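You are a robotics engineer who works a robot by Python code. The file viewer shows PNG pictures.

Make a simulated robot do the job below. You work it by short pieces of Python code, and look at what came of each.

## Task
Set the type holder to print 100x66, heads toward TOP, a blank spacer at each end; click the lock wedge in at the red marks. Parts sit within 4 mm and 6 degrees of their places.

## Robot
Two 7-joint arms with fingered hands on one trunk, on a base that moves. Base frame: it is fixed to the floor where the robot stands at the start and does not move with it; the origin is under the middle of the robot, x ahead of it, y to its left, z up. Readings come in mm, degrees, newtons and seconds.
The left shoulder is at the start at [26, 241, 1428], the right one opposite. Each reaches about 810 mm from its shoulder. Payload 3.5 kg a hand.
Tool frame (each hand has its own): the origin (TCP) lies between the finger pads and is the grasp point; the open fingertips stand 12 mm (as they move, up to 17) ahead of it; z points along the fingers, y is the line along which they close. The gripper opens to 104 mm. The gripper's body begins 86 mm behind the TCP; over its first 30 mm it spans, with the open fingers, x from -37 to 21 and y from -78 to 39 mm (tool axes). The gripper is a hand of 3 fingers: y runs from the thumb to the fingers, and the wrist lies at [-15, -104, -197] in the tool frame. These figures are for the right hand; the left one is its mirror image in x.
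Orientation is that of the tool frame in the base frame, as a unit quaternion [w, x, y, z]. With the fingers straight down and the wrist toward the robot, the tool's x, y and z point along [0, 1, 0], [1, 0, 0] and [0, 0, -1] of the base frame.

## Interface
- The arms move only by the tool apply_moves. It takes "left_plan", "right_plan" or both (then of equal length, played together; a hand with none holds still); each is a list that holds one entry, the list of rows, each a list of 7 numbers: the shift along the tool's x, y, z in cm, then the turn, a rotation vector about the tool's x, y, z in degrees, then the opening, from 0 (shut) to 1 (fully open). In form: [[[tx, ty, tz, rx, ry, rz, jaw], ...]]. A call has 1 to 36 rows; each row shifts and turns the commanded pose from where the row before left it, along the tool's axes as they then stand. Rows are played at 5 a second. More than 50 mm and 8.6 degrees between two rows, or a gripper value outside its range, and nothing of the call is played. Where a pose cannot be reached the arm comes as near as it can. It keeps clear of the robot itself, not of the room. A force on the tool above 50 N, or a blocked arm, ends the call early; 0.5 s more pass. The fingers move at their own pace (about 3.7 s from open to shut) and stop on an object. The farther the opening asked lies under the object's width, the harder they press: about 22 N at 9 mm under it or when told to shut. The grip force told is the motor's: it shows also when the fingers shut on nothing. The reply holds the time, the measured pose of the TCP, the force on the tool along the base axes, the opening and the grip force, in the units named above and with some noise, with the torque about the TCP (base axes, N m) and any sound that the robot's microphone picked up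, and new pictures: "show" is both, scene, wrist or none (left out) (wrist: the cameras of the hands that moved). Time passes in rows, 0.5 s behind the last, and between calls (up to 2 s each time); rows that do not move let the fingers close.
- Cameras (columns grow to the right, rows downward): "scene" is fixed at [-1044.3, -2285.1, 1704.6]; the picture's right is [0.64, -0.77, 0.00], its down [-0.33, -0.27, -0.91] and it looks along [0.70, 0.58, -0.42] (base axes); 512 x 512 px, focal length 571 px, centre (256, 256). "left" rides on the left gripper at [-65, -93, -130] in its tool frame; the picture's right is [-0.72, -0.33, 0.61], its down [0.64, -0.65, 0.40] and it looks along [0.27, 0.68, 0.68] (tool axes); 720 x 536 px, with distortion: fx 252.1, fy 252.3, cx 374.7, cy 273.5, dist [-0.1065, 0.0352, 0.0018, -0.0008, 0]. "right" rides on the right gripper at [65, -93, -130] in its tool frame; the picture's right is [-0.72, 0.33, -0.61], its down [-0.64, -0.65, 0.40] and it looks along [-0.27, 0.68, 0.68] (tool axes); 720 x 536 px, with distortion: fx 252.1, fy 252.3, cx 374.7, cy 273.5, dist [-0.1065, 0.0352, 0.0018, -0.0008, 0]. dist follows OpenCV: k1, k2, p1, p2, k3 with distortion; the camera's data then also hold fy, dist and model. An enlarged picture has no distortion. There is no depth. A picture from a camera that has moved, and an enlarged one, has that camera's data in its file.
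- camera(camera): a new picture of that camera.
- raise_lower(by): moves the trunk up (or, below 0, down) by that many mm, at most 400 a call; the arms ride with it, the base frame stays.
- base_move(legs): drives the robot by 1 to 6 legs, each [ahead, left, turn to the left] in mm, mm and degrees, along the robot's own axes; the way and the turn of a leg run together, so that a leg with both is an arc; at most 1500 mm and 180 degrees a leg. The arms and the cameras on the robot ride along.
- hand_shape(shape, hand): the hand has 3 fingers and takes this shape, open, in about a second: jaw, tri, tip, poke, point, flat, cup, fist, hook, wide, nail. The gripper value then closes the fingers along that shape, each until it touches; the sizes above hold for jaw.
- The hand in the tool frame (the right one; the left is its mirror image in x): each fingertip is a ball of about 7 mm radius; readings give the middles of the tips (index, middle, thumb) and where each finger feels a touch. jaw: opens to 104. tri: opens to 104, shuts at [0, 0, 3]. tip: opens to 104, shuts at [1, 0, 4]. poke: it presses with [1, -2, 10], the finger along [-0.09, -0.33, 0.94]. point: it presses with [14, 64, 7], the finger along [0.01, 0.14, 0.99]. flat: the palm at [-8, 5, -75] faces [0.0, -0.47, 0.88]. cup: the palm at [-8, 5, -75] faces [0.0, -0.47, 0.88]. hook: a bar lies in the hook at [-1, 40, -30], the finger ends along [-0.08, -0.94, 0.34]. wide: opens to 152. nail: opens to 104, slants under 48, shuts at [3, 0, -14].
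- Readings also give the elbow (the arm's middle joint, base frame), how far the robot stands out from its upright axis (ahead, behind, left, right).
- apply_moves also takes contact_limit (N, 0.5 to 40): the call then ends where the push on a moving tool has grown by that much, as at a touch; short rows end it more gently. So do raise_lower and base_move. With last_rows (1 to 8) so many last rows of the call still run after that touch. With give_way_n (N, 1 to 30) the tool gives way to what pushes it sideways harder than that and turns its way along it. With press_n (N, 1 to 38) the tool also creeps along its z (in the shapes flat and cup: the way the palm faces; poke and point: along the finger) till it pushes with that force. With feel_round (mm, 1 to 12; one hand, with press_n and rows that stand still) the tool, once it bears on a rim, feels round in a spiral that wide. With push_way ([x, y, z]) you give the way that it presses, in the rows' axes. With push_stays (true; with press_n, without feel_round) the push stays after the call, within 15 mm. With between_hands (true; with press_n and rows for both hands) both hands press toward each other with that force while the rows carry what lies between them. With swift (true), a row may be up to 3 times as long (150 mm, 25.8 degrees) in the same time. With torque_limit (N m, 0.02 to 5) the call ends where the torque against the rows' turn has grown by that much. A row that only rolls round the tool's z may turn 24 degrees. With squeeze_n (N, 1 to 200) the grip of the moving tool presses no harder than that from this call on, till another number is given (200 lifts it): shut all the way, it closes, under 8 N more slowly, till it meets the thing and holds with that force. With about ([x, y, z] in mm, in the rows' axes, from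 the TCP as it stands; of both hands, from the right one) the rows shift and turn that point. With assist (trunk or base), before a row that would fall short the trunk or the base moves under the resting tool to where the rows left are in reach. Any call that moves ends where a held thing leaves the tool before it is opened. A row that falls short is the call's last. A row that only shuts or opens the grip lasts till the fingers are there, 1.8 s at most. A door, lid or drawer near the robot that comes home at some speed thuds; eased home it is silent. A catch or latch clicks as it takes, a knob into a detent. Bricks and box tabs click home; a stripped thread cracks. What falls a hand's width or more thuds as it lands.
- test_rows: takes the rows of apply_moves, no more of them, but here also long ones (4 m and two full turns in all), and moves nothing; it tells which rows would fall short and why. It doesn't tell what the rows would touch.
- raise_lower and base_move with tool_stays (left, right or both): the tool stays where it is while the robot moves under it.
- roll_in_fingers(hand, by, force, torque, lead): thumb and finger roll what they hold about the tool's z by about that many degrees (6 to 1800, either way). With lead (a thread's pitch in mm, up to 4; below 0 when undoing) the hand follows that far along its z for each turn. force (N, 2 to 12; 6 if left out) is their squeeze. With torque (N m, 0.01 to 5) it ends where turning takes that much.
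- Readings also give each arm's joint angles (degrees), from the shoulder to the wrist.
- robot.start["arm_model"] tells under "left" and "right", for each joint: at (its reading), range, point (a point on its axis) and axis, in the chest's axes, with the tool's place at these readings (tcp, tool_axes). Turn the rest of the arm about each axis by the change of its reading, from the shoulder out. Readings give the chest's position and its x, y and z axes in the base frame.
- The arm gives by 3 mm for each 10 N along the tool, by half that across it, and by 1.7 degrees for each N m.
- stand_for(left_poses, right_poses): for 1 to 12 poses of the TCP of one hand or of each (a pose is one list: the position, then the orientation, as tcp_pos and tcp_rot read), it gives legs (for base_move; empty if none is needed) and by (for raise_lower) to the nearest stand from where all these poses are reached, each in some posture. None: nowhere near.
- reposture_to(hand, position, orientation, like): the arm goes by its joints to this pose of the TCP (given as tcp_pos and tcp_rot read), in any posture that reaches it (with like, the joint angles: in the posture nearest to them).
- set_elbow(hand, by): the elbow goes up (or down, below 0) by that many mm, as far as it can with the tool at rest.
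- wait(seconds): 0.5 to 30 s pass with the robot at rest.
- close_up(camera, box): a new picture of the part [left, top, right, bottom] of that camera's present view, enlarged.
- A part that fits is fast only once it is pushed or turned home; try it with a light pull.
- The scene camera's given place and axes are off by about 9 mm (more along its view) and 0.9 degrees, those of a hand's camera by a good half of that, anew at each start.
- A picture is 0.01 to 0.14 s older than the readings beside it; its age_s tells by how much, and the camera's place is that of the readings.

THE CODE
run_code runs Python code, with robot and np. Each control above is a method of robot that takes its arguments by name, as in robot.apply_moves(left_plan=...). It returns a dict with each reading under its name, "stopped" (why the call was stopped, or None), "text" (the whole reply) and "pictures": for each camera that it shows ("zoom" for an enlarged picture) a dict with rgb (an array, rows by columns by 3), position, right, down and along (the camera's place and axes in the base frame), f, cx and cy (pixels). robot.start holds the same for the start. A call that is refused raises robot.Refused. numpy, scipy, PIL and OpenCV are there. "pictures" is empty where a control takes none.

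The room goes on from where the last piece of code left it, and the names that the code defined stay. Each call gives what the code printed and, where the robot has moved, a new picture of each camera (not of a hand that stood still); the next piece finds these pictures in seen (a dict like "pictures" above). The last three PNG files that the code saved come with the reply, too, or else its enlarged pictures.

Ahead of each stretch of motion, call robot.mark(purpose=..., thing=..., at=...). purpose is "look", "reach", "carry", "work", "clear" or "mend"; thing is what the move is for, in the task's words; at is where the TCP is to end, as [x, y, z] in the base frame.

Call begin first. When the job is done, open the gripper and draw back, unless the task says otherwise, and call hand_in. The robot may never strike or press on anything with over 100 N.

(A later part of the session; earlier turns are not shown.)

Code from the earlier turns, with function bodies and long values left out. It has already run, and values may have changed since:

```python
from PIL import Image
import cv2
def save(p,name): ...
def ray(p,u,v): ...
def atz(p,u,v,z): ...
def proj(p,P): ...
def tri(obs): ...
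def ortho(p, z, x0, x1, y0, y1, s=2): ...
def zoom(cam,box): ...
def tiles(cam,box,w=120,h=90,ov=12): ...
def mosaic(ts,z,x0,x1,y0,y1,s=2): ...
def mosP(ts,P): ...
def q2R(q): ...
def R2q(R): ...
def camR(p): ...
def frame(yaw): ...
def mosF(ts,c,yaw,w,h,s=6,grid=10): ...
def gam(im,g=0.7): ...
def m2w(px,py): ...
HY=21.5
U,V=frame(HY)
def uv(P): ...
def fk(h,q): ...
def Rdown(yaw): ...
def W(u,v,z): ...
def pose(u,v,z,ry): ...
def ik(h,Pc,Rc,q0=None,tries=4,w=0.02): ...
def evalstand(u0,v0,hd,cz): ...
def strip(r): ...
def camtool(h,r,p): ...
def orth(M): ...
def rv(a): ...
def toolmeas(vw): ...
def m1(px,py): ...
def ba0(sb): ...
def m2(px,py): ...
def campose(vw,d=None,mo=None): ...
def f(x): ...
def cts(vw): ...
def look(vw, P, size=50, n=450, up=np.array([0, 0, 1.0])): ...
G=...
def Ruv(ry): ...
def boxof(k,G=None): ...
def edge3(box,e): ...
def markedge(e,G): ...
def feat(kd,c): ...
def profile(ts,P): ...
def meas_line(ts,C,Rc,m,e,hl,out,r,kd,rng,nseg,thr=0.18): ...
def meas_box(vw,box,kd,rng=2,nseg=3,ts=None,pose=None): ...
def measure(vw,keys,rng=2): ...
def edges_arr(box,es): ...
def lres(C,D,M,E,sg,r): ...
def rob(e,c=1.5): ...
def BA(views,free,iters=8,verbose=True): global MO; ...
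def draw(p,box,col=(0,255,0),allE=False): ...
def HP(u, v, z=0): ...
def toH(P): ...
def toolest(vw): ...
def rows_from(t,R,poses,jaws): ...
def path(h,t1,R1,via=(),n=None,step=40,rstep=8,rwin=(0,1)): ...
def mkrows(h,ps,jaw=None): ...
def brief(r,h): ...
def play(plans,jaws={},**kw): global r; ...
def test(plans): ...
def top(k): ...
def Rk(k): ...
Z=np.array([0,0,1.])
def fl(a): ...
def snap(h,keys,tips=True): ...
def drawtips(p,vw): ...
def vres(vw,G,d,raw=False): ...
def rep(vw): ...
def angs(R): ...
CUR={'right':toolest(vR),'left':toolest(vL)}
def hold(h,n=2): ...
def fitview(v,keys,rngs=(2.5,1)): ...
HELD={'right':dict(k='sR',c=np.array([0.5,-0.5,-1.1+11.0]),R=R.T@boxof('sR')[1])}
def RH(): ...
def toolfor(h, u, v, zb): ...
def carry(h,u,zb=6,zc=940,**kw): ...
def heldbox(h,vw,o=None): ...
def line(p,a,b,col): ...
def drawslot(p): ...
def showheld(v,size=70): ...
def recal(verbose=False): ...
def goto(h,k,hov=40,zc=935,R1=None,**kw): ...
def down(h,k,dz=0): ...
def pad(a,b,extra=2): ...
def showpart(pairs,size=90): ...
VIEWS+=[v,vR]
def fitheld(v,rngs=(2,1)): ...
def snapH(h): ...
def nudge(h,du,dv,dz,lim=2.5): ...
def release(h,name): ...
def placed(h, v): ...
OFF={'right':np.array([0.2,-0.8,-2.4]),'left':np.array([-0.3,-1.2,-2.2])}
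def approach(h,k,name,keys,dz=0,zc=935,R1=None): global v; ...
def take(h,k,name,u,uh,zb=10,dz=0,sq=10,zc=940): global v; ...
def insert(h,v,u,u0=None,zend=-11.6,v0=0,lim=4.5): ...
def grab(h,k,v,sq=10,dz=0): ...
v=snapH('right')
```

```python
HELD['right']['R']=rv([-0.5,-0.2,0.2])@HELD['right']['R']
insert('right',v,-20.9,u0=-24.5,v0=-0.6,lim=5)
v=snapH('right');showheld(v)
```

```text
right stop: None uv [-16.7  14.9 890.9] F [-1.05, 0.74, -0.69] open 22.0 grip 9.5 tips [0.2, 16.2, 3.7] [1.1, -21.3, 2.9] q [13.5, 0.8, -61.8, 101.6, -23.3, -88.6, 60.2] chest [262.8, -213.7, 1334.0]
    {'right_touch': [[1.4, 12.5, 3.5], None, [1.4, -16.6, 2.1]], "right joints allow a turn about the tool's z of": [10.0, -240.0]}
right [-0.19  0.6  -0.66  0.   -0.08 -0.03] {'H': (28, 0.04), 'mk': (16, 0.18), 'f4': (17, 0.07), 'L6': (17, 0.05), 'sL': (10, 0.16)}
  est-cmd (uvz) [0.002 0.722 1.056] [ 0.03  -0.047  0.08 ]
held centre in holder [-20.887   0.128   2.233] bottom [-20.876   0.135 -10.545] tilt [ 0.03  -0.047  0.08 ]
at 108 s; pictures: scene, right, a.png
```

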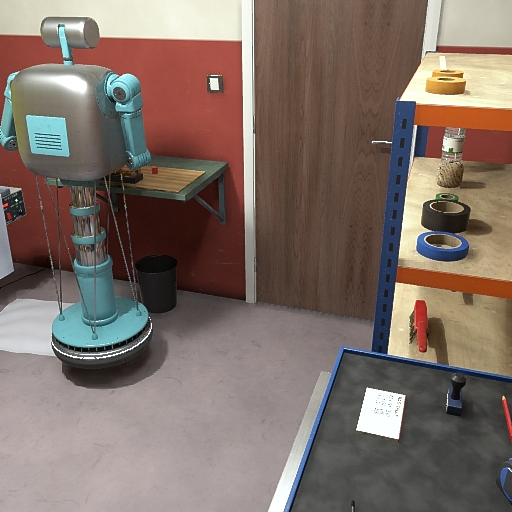

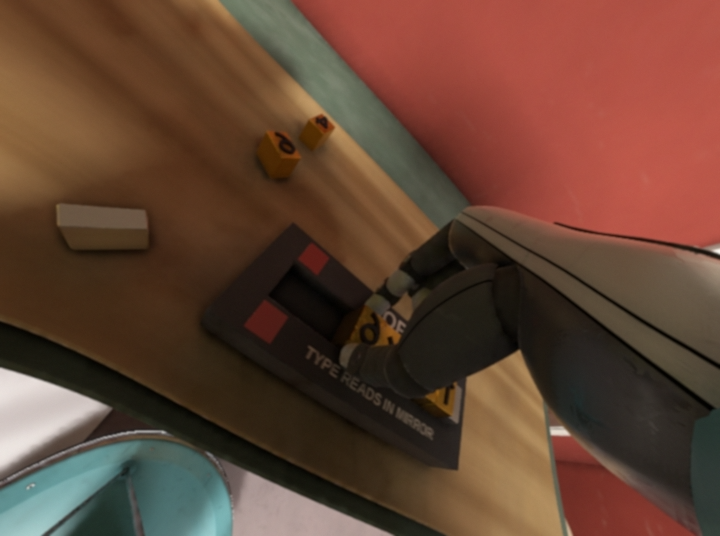

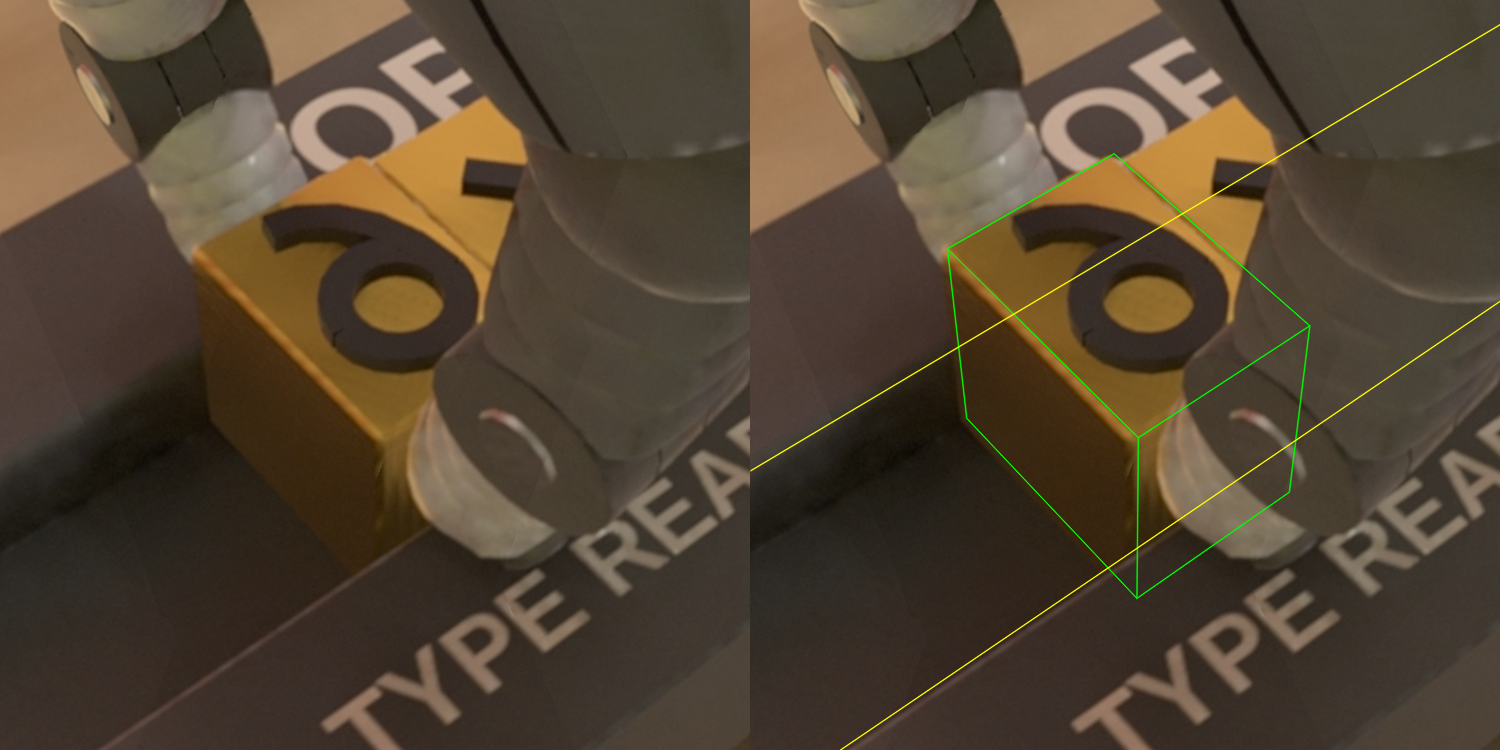

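```python
release('right','type 6')
v=snapH('right');placed('right',v);Image.open('a.png').save('b.png')
vl=snap('left',['L6','f4','sL','f5','H']);fitview(vl,['L6','f4','sL','f5','H','mk'],(3,1));VIEWS.append(vl);CUR['left']=toolest(vl)
t0=CUR['right'][0]
a=path('right',W(300,10,985),Rdown(HY+35),via=[t0+15*Z,t0+55*Z,t0+65*Z+50*U],step=38,rwin=(0.2,1))
tg=top('L6')+30*Z
b=hold('left',6)+path('left',tg,Rk('L6'),via=[tg+30*Z],step=25)
a,b=pad(a,b,1);print(len(a))
tx=robot.test_rows(right_plan=[mkrows('right',a)],left_plan=[mkrows('left',b)])['text'];print(tx)
if tx.startswith('every row is in reach'):
    robot.mark(purpose='reach',thing='type 6 (left hand; the right hand draws back)',at=fl(top('L6')-2.2*Z))
    play({'right':a,'left':b})
    v=snap('left',['L6','f4','sL']);fitview(v,['L6','f4'],(3,1));showpart([(v,'L6')])
```

```text
right stop: None uv [-16.6  14.9 891.1] F [-0.06, 0.4, -0.32] open 43.1 grip 0.0 tips [-0.3, 28.7, 4.0] [0.5, -29.6, 2.5] q [13.5, 0.8, -61.8, 101.6, -23.3, -88.7, 60.2] chest [262.9, -213.8, 1334.0]
    {"right joints allow a turn about the tool's z of": [10.0, -240.0]}
right [-0.19  0.66 -0.95  0.01 -0.12 -0.05] {'H': (27, 0.03), 'mk': (16, 0.18), 'f4': (17, 0.08), 'L6': (17, 0.04), 'sL': (10, 0.16)}
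  est-cmd (uvz) [0.062 0.802 0.961] [ 0.073 -0.047  0.059]
R6@ in holder [-21.223   0.316   0.778] -0.3848878440094374 10
left [-0.37 -0.08  0.28 -0.04 -0.17 -0.03] {'L6': (18, 0.11), 'f4': (18, 0.06), 'sL': (12, 0.15), 'f5': (12, 0.08), 'H': (4, 0.18), 'mk': (8, 0.11)}
  est-cmd (uvz) [-0.51  -0.829 -1.472] [ 0.48  -0.265  0.291]
18
every row is in reach
left fingertips at the last pose, as now bent (base frame): [[591.0, 124.0, 902.0], [581.0, 90.0, 954.0], [587.0, 64.0, 903.0]]
right fingertips at the last pose, as now bent (base frame): [[673.0, -334.0, 981.0], [662.0, -366.0, 1032.0], [640.0, -383.0, 982.0]]
right stop: None uv [299.9   9.3 985.4] F [0.1, 0.4, -0.7] open 43.1 grip 0.0 tips [-0.3, 28.7, 4.0] [0.5, -29.6, 2.5] q [-2.4, 78.9, -25.0, 132.8, 48.1, -40.9, 20.4] chest [263.0, -213.8, 1333.4]
    {"left joints allow a turn about the tool's z of": [280.0, -20.0], "right joints allow a turn about the tool's z of": [80.0, -210.0]}
left stop: None uv [-144.3  113.5  906.6] F [-0.4, -0.2, -0.5] open 42.5 grip 0.2 tips [0.1, 29.3, 3.9] [-0.4, -30.5, 3.4] q [18.8, -0.4, -31.5, 93.1, -30.6, -108.3, 85.6] chest [263.0, -213.8, 1333.4]
    {"left joints allow a turn about the tool's z of": [280.0, -20.0], "right joints allow a turn about the tool's z of": [80.0, -210.0]}
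left [-0.96  0.    0.79  0.01  0.11 -0.24] {'L6': (15, 0.18), 'f4': (18, 0.11)}
  est-cmd (uvz) [0.155 0.721 1.202] [-0.218  0.099 -0.23 ]
L6 top in tool [ 0.587 -0.167 31.205] [-0.003 -0.24  -0.23 ]
at 113 s; pictures: scene, right, left, b.png, a.png
```

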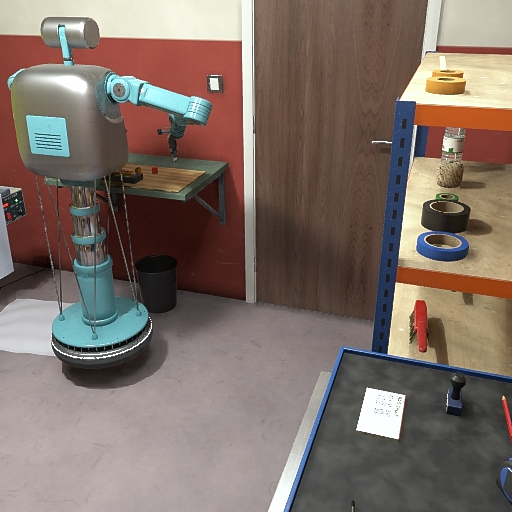

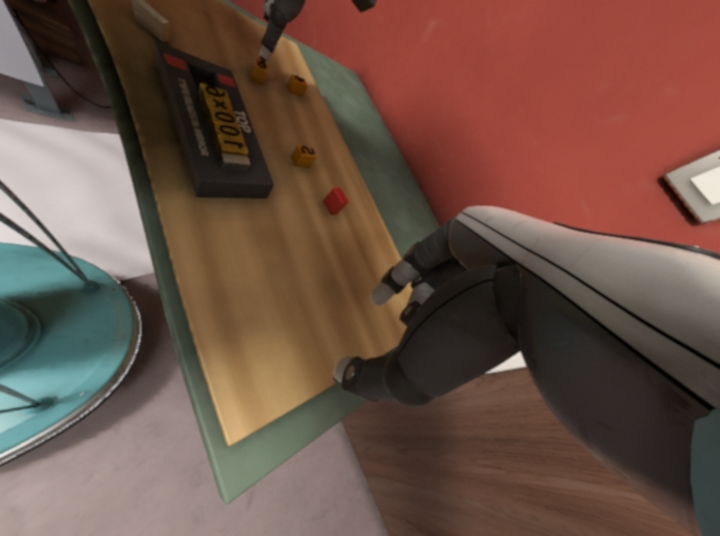

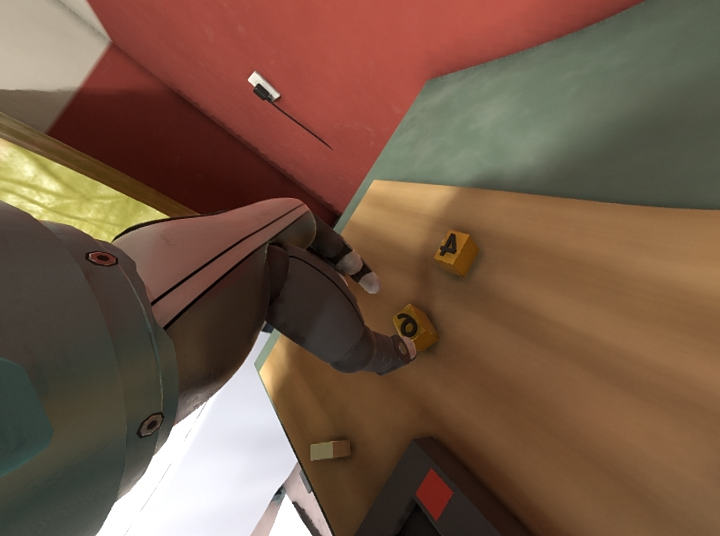

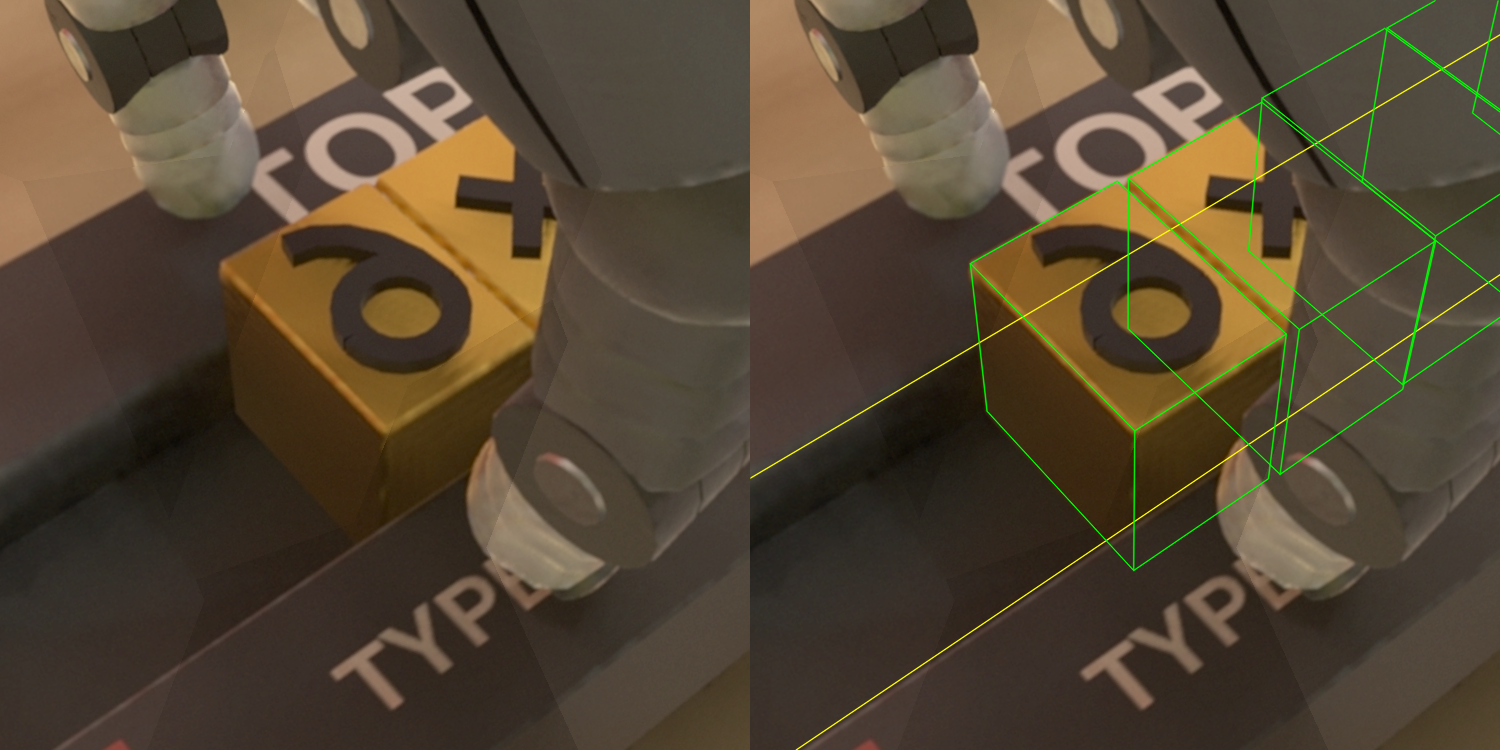

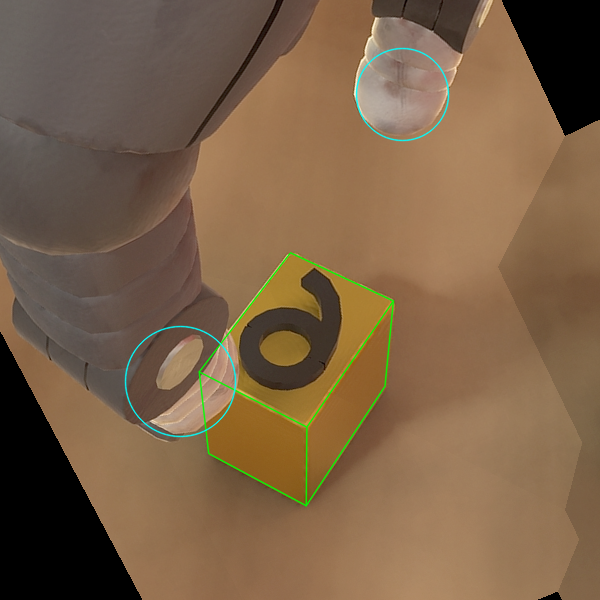

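```python
v=snap('left',['L6','f4','sL','H']);fitview(v,['L6','f4','H','mk'],(3,1));VIEWS.append(v)
vr=snap('right',['H','w','f5','f4']);fitview(vr,['H','mk','w','f5','f4'],(3,1));VIEWS.append(vr)
h0=G['H'].copy();recal()
for k in G:
    if '@' in k: G[k][:2]+=G['H'][:2]-h0[:2]
print(G['type'],G['sp'],G['wd'],G['mk'])
CUR['left']=toolest(v);ps=down('left','L6');play({'left':ps+[ps[-1]]})
v=snap('left',['L6','f4','H']);fitview(v,['L6','f4','H','mk']);VIEWS.append(v);showpart([(v,'L6')]);Image.open('a.png').save('b.png')
t,R=toolest(v)
if np.linalg.norm(R.T@(top('L6')-t)-OFF['left'])<2.5: take('left','L6','type 6',-42,-45.5)
```

```text
left [-1.02  0.03  0.79 -0.03  0.07 -0.28] {'L6': (15, 0.16), 'f4': (18, 0.09), 'H': (9, 0.05), 'mk': (8, 0.02)}
  est-cmd (uvz) [0.102 0.675 1.203] [-0.197  0.054 -0.271]
right [-0.9   0.44 -0.38  0.05 -0.01 -0.03] {'H': (30, 0.09), 'mk': (16, 0.19), 'w': (18, 0.25), 'f5': (15, 0.21), 'f4': (16, 0.12)}
  est-cmd (uvz) [-0.395 -0.266 -0.334] [ 0.178  0.009 -0.319]
z0 [850.649] H [ 4.193 12.867 -0.077] [199.515  79.597  27.879] mo [ 7.604 -4.809 -4.067  0.504 -0.164  0.052] [-2.358  8.227  5.477  0.037 -0.344  0.243]
[19.552 27.458 25.553] [11.646 27.194 21.738] [15.308 27.001 33.378] [-81.441 -65.065  17.819  36.199]
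left stop: None uv [-146.5  111.5  873.2] F [-0.1, 1.4, 0.2] open 42.5 grip 0.0 tips [0.1, 29.3, 3.9] [-0.4, -30.5, 3.4] q [17.3, -0.5, -31.3, 88.0, -30.6, -102.7, 88.8] chest [263.0, -213.8, 1333.4]
    {"left joints allow a turn about the tool's z of": [280.0, -20.0]}
left [ 0.7   0.49  1.47  0.05  0.08 -0.11] {'L6': (15, 0.12), 'f4': (18, 0.07), 'H': (8, 0.03), 'mk': (6, 0.08)}
  est-cmd (uvz) [ 0.133 -0.797  0.131] [-0.201  0.119  0.091]
L6 top in tool [-0.954 -0.74  -2.073] [ 0.021 -0.233  0.091]
left stop: None uv [-146.6  111.4  873.2] F [0.01, -0.02, -0.05] open 23.0 grip 10.3 tips [-0.6, 17.2, 3.9] [0.1, -20.4, 3.1] q [17.3, -0.5, -31.3, 88.0, -30.6, -102.7, 88.8] chest [263.0, -213.8, 1333.4]
    {'left_touch': [[-0.2, 13.5, 4.6], None, [0.4, -14.3, 2.4]], "left joints allow a turn about the tool's z of": [280.0, -20.0]}
grabbed True [0. 0. 0.] [-1.006 -1.2   10.703]
left stop: None uv [-41.   15.6 910. ] F [0.28, 0.17, -0.92] open 23.0 grip 9.7 tips [-0.6, 17.2, 3.9] [-1.7, -20.3, 3.6] q [8.5, 16.7, -53.4, 120.2, -16.1, -88.7, 54.3] chest [263.1, -213.7, 1333.3]
    {'left_touch': [[-0.3, 13.3, 4.0], None, [-1.1, -14.7, 3.0]], "left joints allow a turn about the tool's z of": [270.0, -40.0]}
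left [-0.59  0.81  0.6   0.04  0.01 -0.04] {'H': (27, 0.06), 'mk': (9, 0.22), 'f5': (17, 0.1), 'sL': (10, 0.1), 'w': (18, 0.05)}
  est-cmd (uvz) [ 0.593  0.826 -1.543] [ 0.132 -0.014  0.402]
held change [-0.39  0.23 -0.26  0.69 -0.68  0.34] 17 0.06
held centre in holder [-44.441   1.019  21.494] bottom [-44.286   0.894   8.719] tilt [-0.559 -0.693  0.06 ]
at 120 s; pictures: scene, left, b.png, a.png
```

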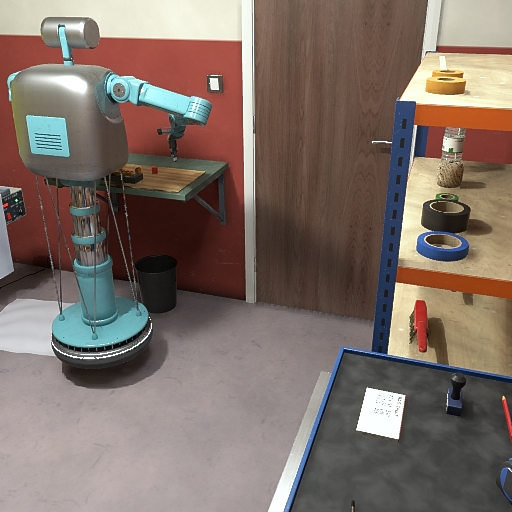

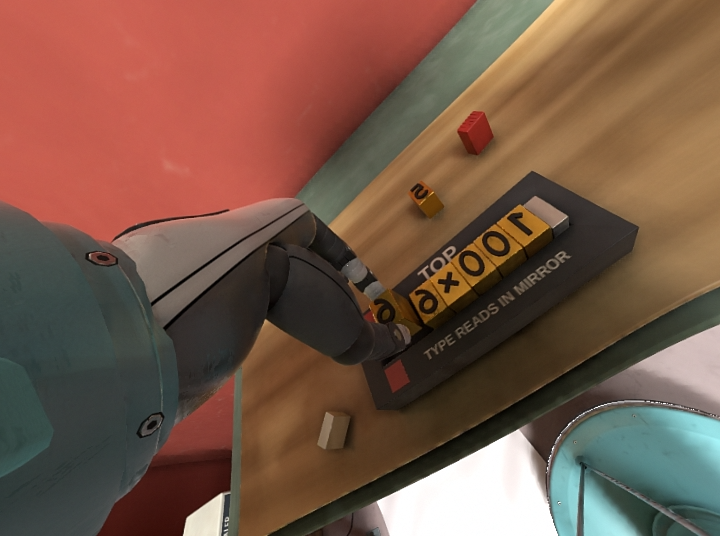

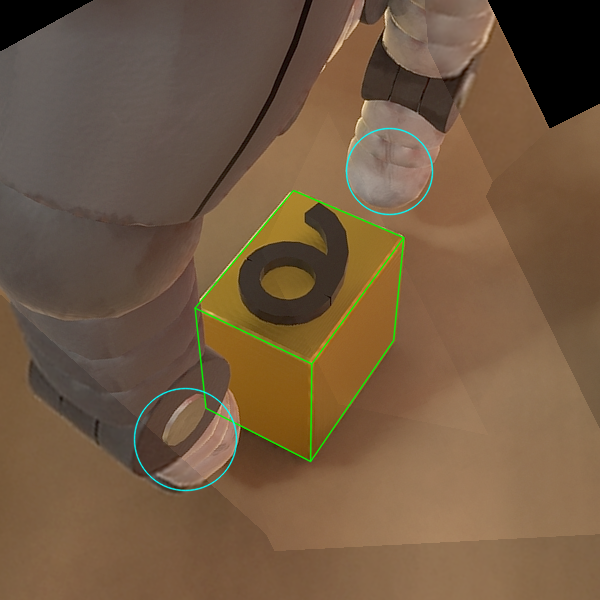

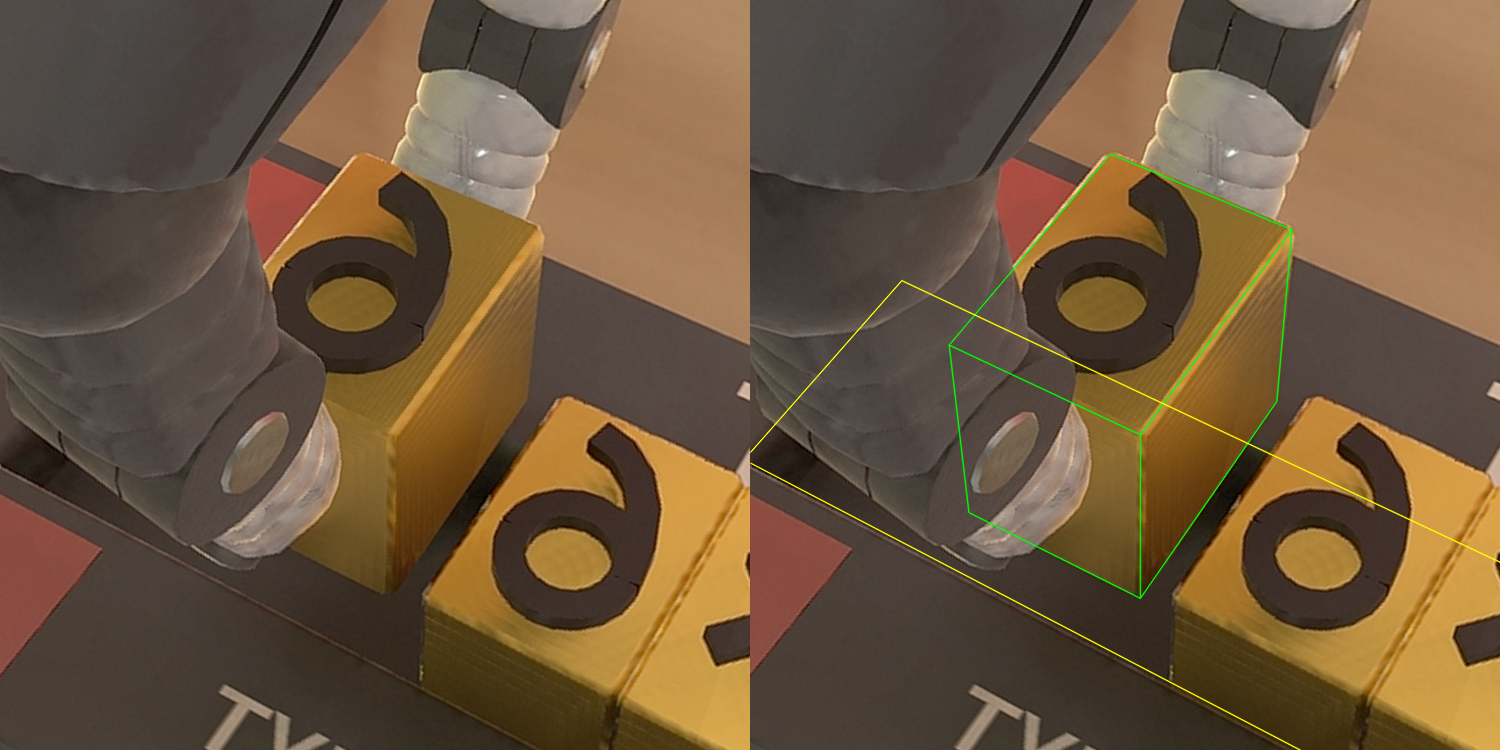

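```python
HELD['left']['R']=rv([-0.4,0.2,0])@HELD['left']['R']
insert('left',v,-41.0,u0=-44.4,v0=0.2,lim=5)
v=snapH('left');showheld(v)
def rowview(v,z=13.6,name='b.png'):
    im=gam(mosF(cts(v),HP(0,0,z),HY+G['H'][2],190,70,8,10))
    for u in[81.4,69.1,48.8,28.5,8.2,-12.1,-32.4,-52.7,-65.1,-81.4]:
        x=int(round((u+95)*8));cv2.line(im,(x,130),(x,165),(0,255,255),1);cv2.line(im,(x,395),(x,430),(0,255,255),1)
    Image.fromarray(im).save(name)
rowview(v)
```

```text
left stop: None uv [-39.5  13.1 891.6] F [0.7, 0.54, -1.46] open 23.0 grip 10.1 tips [-0.6, 17.2, 3.9] [-1.7, -20.3, 3.6] q [7.6, 16.6, -54.1, 116.8, -17.5, -85.2, 55.5] chest [263.1, -213.8, 1333.3]
    {'left_touch': [[0.2, 12.9, 4.2], None, [-1.5, -15.0, 2.6]], "left joints allow a turn about the tool's z of": [270.0, -40.0]}
left [ 0.21 -0.59  0.08  0.    0.12 -0.04] {'H': (27, 0.06), 'mk': (10, 0.06), 'f5': (16, 0.08), 'sL': (9, 0.04), 'w': (18, 0.06)}
  est-cmd (uvz) [-0.872 -0.384  0.873] [-0.022 -0.104 -0.196]
held centre in holder [-41.855  -0.194   2.052] bottom [-41.832  -0.199 -10.724] tilt [-0.022 -0.104 -0.196]
at 122 s; pictures: scene, left, a.png, b.png
```

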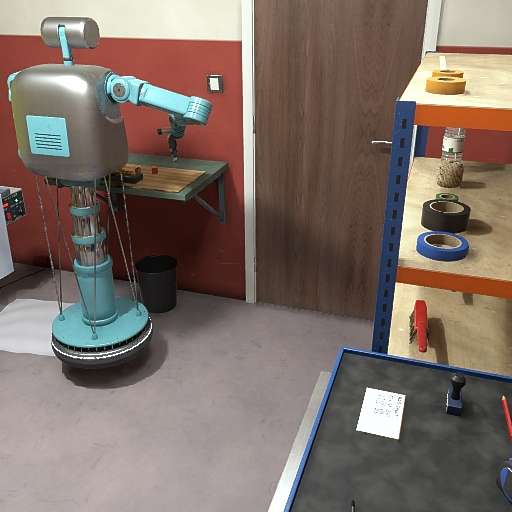

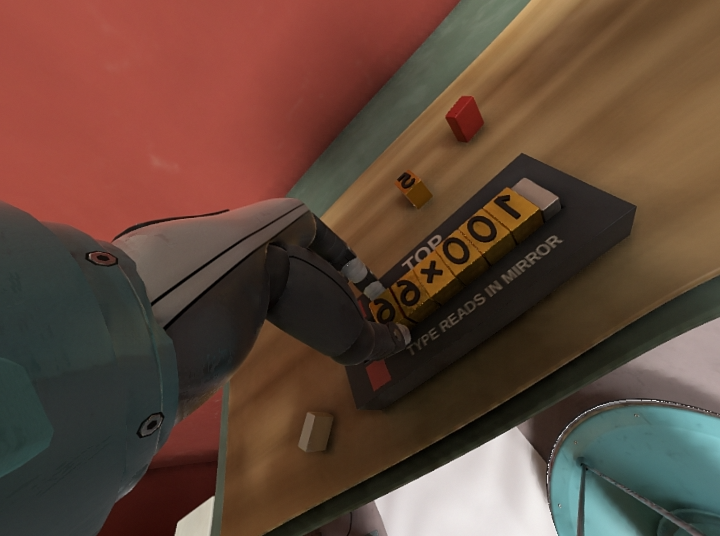

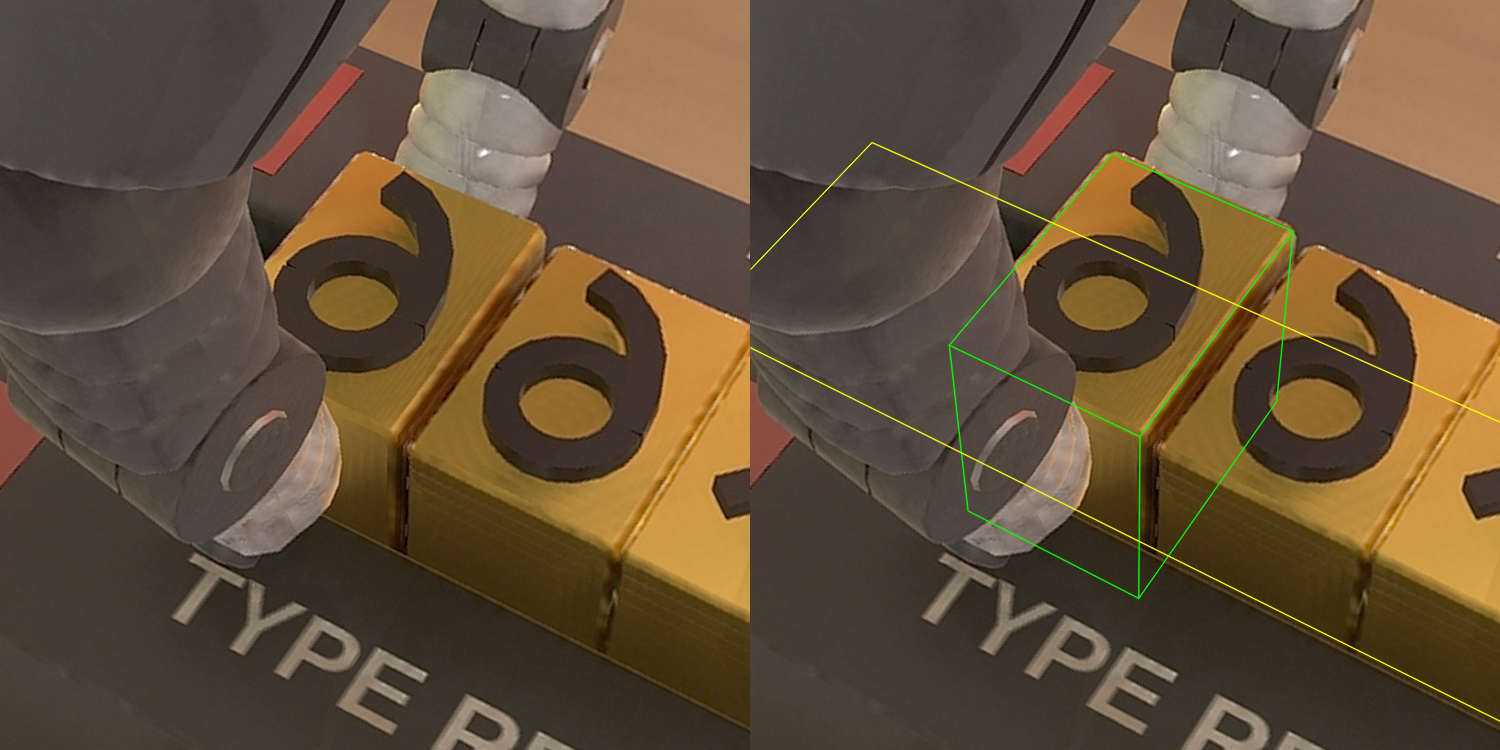

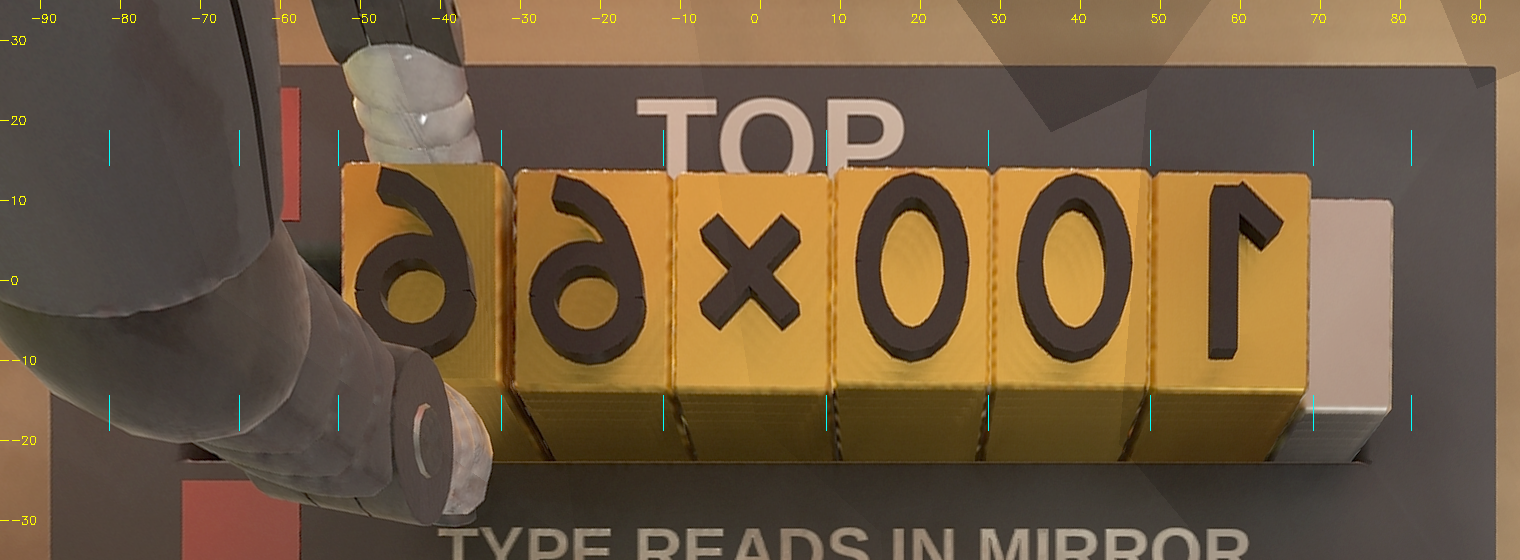

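```python
release('left','type 6')
v=snapH('left');placed('left',v);rowview(v)
approach('left','sL','blank spacer',['sL','H','f5','w','f4'],dz=0.9,zc=928)
```

```text
left stop: None uv [-39.5  13.2 891.5] F [0.09, -0.15, -0.35] open 41.4 grip 0.0 tips [0.8, 28.7, 5.5] [0.1, -30.0, 2.8] q [7.6, 16.6, -54.1, 116.8, -17.5, -85.2, 55.5] chest [263.0, -213.8, 1333.3]
    {"left joints allow a turn about the tool's z of": [270.0, -40.0]}
left [ 0.25 -0.62 -0.02 -0.03  0.13 -0.04] {'H': (26, 0.06), 'mk': (8, 0.05), 'f5': (16, 0.07), 'sL': (9, 0.06), 'w': (18, 0.06)}
  est-cmd (uvz) [-0.809 -0.311  0.715] [-0.039 -0.135 -0.193]
L6@ in holder [-42.474  -0.192   0.777] 0.13128062109647518 9
left stop: None uv [-158.   -15.8  902.6] F [0.5, -0.4, 0.7] open 41.4 grip 0.1 tips [0.8, 28.7, 5.5] [0.1, -30.0, 2.8] q [8.9, 56.9, -49.3, 127.8, 26.1, -48.6, 21.4] chest [263.0, -213.8, 1333.6]
    {"left joints allow a turn about the tool's z of": [260.0, -110.0]}
left [-0.35 -0.15  1.54 -0.06  0.05 -0.04] {'sL': (7, 0.04), 'H': (29, 0.13), 'f5': (15, 0.07), 'w': (18, 0.1), 'mk': (16, 0.11)}
  est-cmd (uvz) [-1.028 -0.123  0.462] [-0.129  0.267  0.033]
left stop: None uv [-155.2  -15.4  871.1] F [0.0, -0.9, -0.3] open 41.4 grip 0.1 tips [0.8, 28.7, 5.5] [0.1, -30.0, 2.8] q [7.4, 54.0, -50.6, 121.9, 23.6, -44.0, 20.0] chest [263.0, -213.8, 1333.6]
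    {"left joints allow a turn about the tool's z of": [250.0, -110.0]}
left [-0.18 -0.08  0.32 -0.03  0.13  0.02] {'sL': (6, 0.04), 'H': (27, 0.15), 'f5': (15, 0.05), 'w': (16, 0.16), 'mk': (16, 0.13)}
  est-cmd (uvz) [ 1.253 -0.336  0.407] [ 0.067 -0.227  0.104]
sL top in tool [ 0.859 -1.781 -0.901] [0.201 0.124 0.104]
at 127 s; pictures: scene, left, b.png, a.png
```

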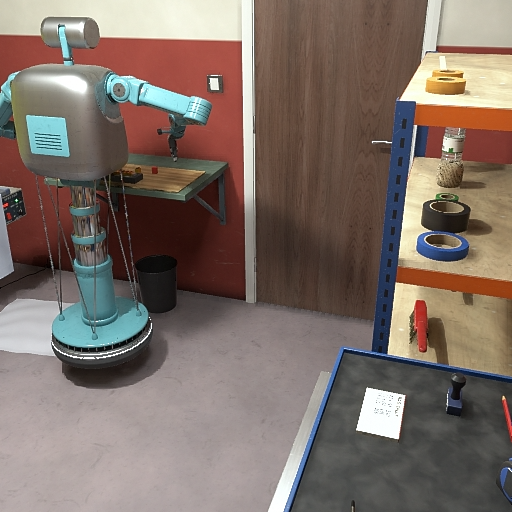

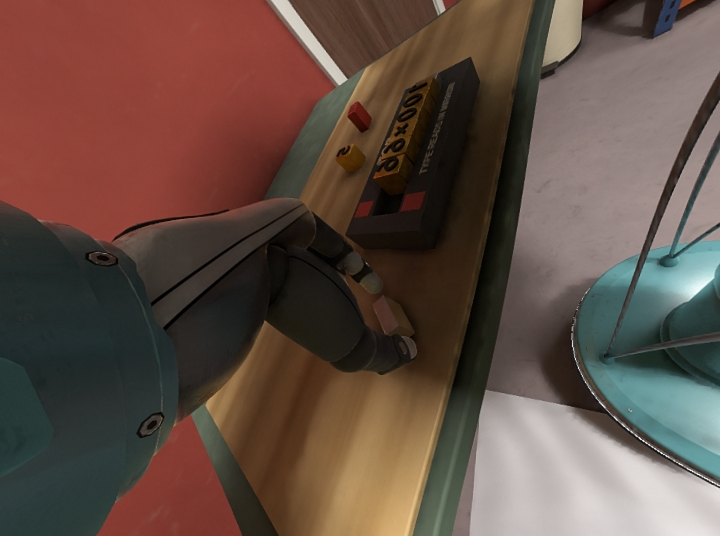

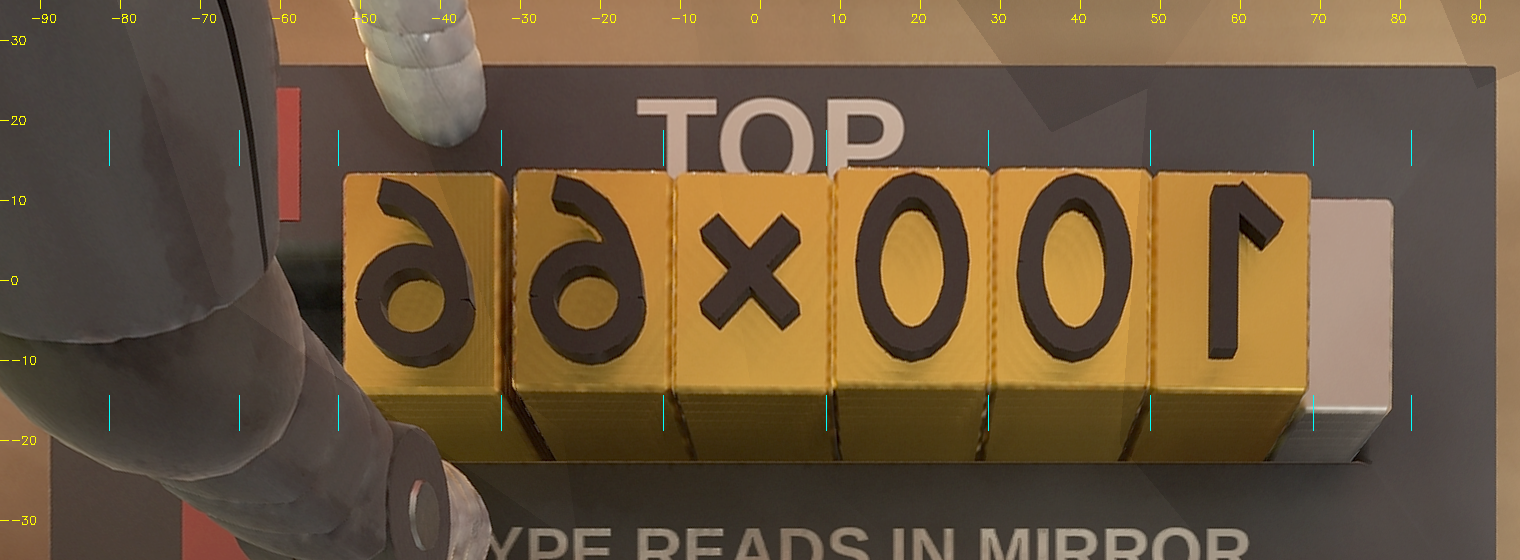

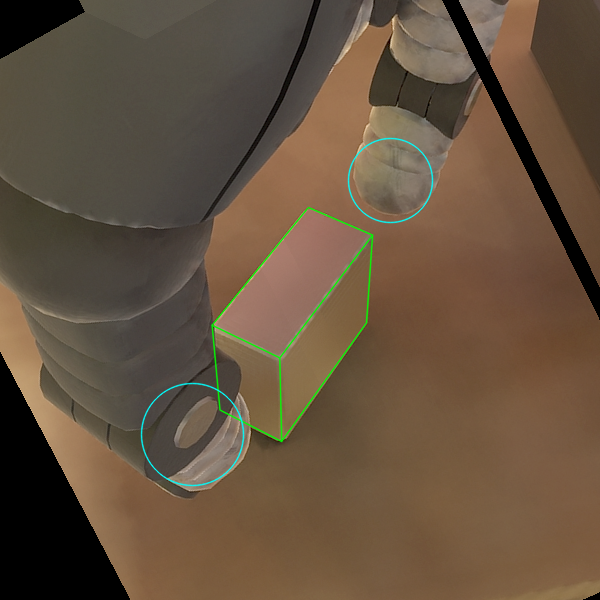

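```python
take('left','sL','blank spacer',-58,-63,zb=10,dz=0.9,zc=932)
```

```text
left stop: None uv [-157.1  -12.6  872. ] F [0.15, -0.01, -0.12] open 21.8 grip 7.1 tips [0.1, 19.4, 5.5] [0.5, -22.0, 2.6] q [7.4, 54.3, -50.6, 121.8, 23.9, -43.7, 19.9] chest [263.0, -213.9, 1333.6]
    {'left_touch': [[0.2, 13.2, 3.7], None, [-0.7, -15.7, 3.8]], "left joints allow a turn about the tool's z of": [250.0, -110.0]}
grabbed True [-0.143  1.287 -0.403] [-0.276 -1.2    9.569]
left stop: None uv [-57.9  13.5 908.9] F [0.42, 0.13, -0.65] open 23.5 grip 9.6 tips [0.3, 16.2, 4.1] [-0.2, -20.5, 3.1] q [7.0, 19.8, -51.2, 122.2, -14.2, -86.9, 53.4] chest [263.1, -212.7, 1332.9]
    {'left_touch': [[0.4, 12.3, 3.9], None, [-0.4, -15.1, 3.3]], "left joints allow a turn about the tool's z of": [270.0, -50.0]}
left [0.24 0.6  0.57 0.04 0.1  0.12] {'H': (25, 0.03), 'mk': (8, 0.1), 'f5': (12, 0.05), 'w': (18, 0.06)}
  est-cmd (uvz) [0.485 0.172 0.091] [-0.123  0.132 -0.039]
too few edges
held centre in holder [-62.538   0.152  20.961] bottom [-62.563   0.129  10.092] tilt [-0.123  0.132 -0.039]
at 130 s; pictures: scene, left, a.png
```

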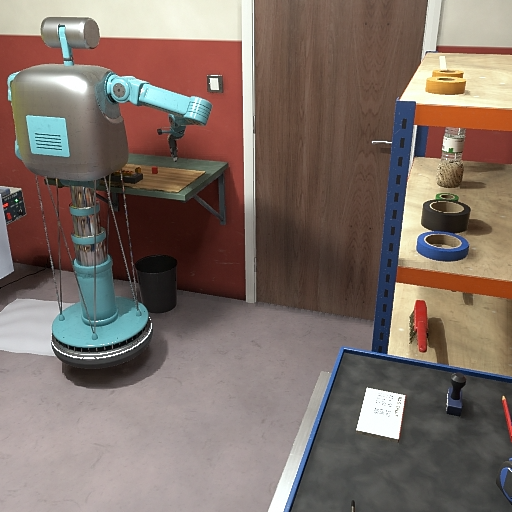

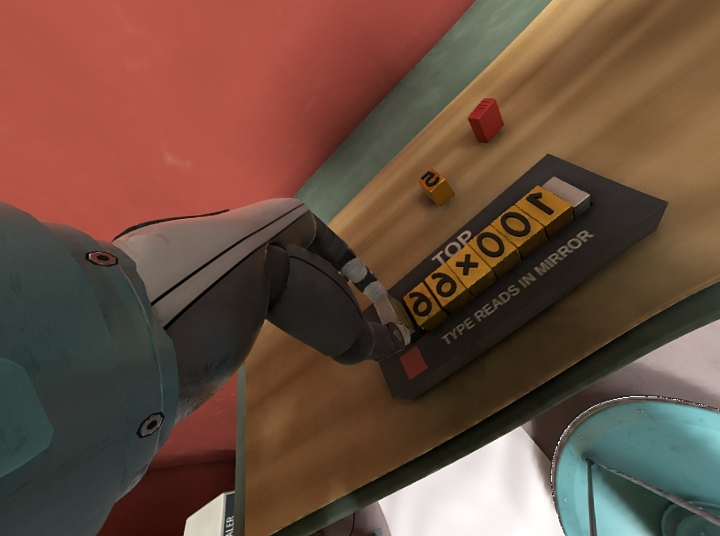

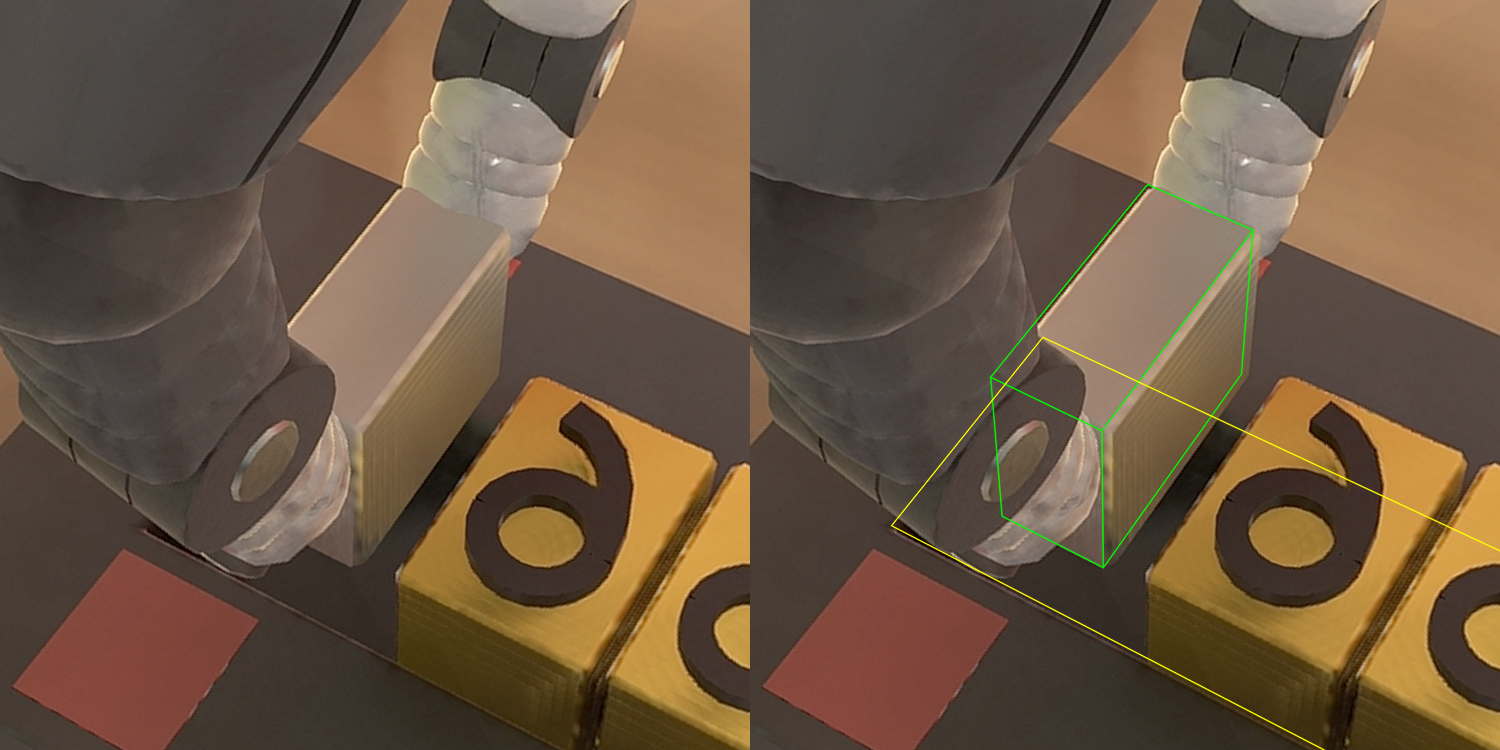

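```python
HELD['left']['c']+=[-0.55,0.2,0]
insert('left',v,-56.8,u0=-61.2,v0=0.2,zend=-10.8,lim=5)
v=snapH('left');showheld(v);rowview(v,11.3)
```

```text
left stop: stopped in row 9 (left hand): the force on the tool changed by as much as was asked; the commanded pose now lies on the row's line, as far along as the tool got uv [-54.6  14.3 889.4] F [0.1, 0.4, 0.6] open 23.7 grip 10.1 tips [0.3, 16.2, 4.1] [-0.2, -20.5, 3.1] q [6.8, 19.9, -52.6, 118.4, -15.3, -83.0, 55.7] chest [262.9, -212.7, 1333.3]
    {'left_touch': [[-0.7, 13.0, 3.8], None, [-0.4, -16.2, 4.5]], "left joints allow a turn about the tool's z of": [270.0, -40.0], 'stopped in row 9 (left hand)': "the force on the tool changed by as much as was asked; the commanded pose now lies on the row's line, as far along as the tool got"}
left [ 0.15  0.14  0.16 -0.    0.16  0.05] {'H': (25, 0.04), 'mk': (10, 0.13), 'f5': (12, 0.05), 'w': (18, 0.06)}
  est-cmd (uvz) [-0.065  0.264  0.079] [-0.158  0.06   0.102]
held centre in holder [-57.961   0.657   1.38 ] bottom [-57.948   0.674  -9.489] tilt [ 0.088 -0.065 -0.077]
at 133 s; pictures: scene, left, a.png, b.png
```

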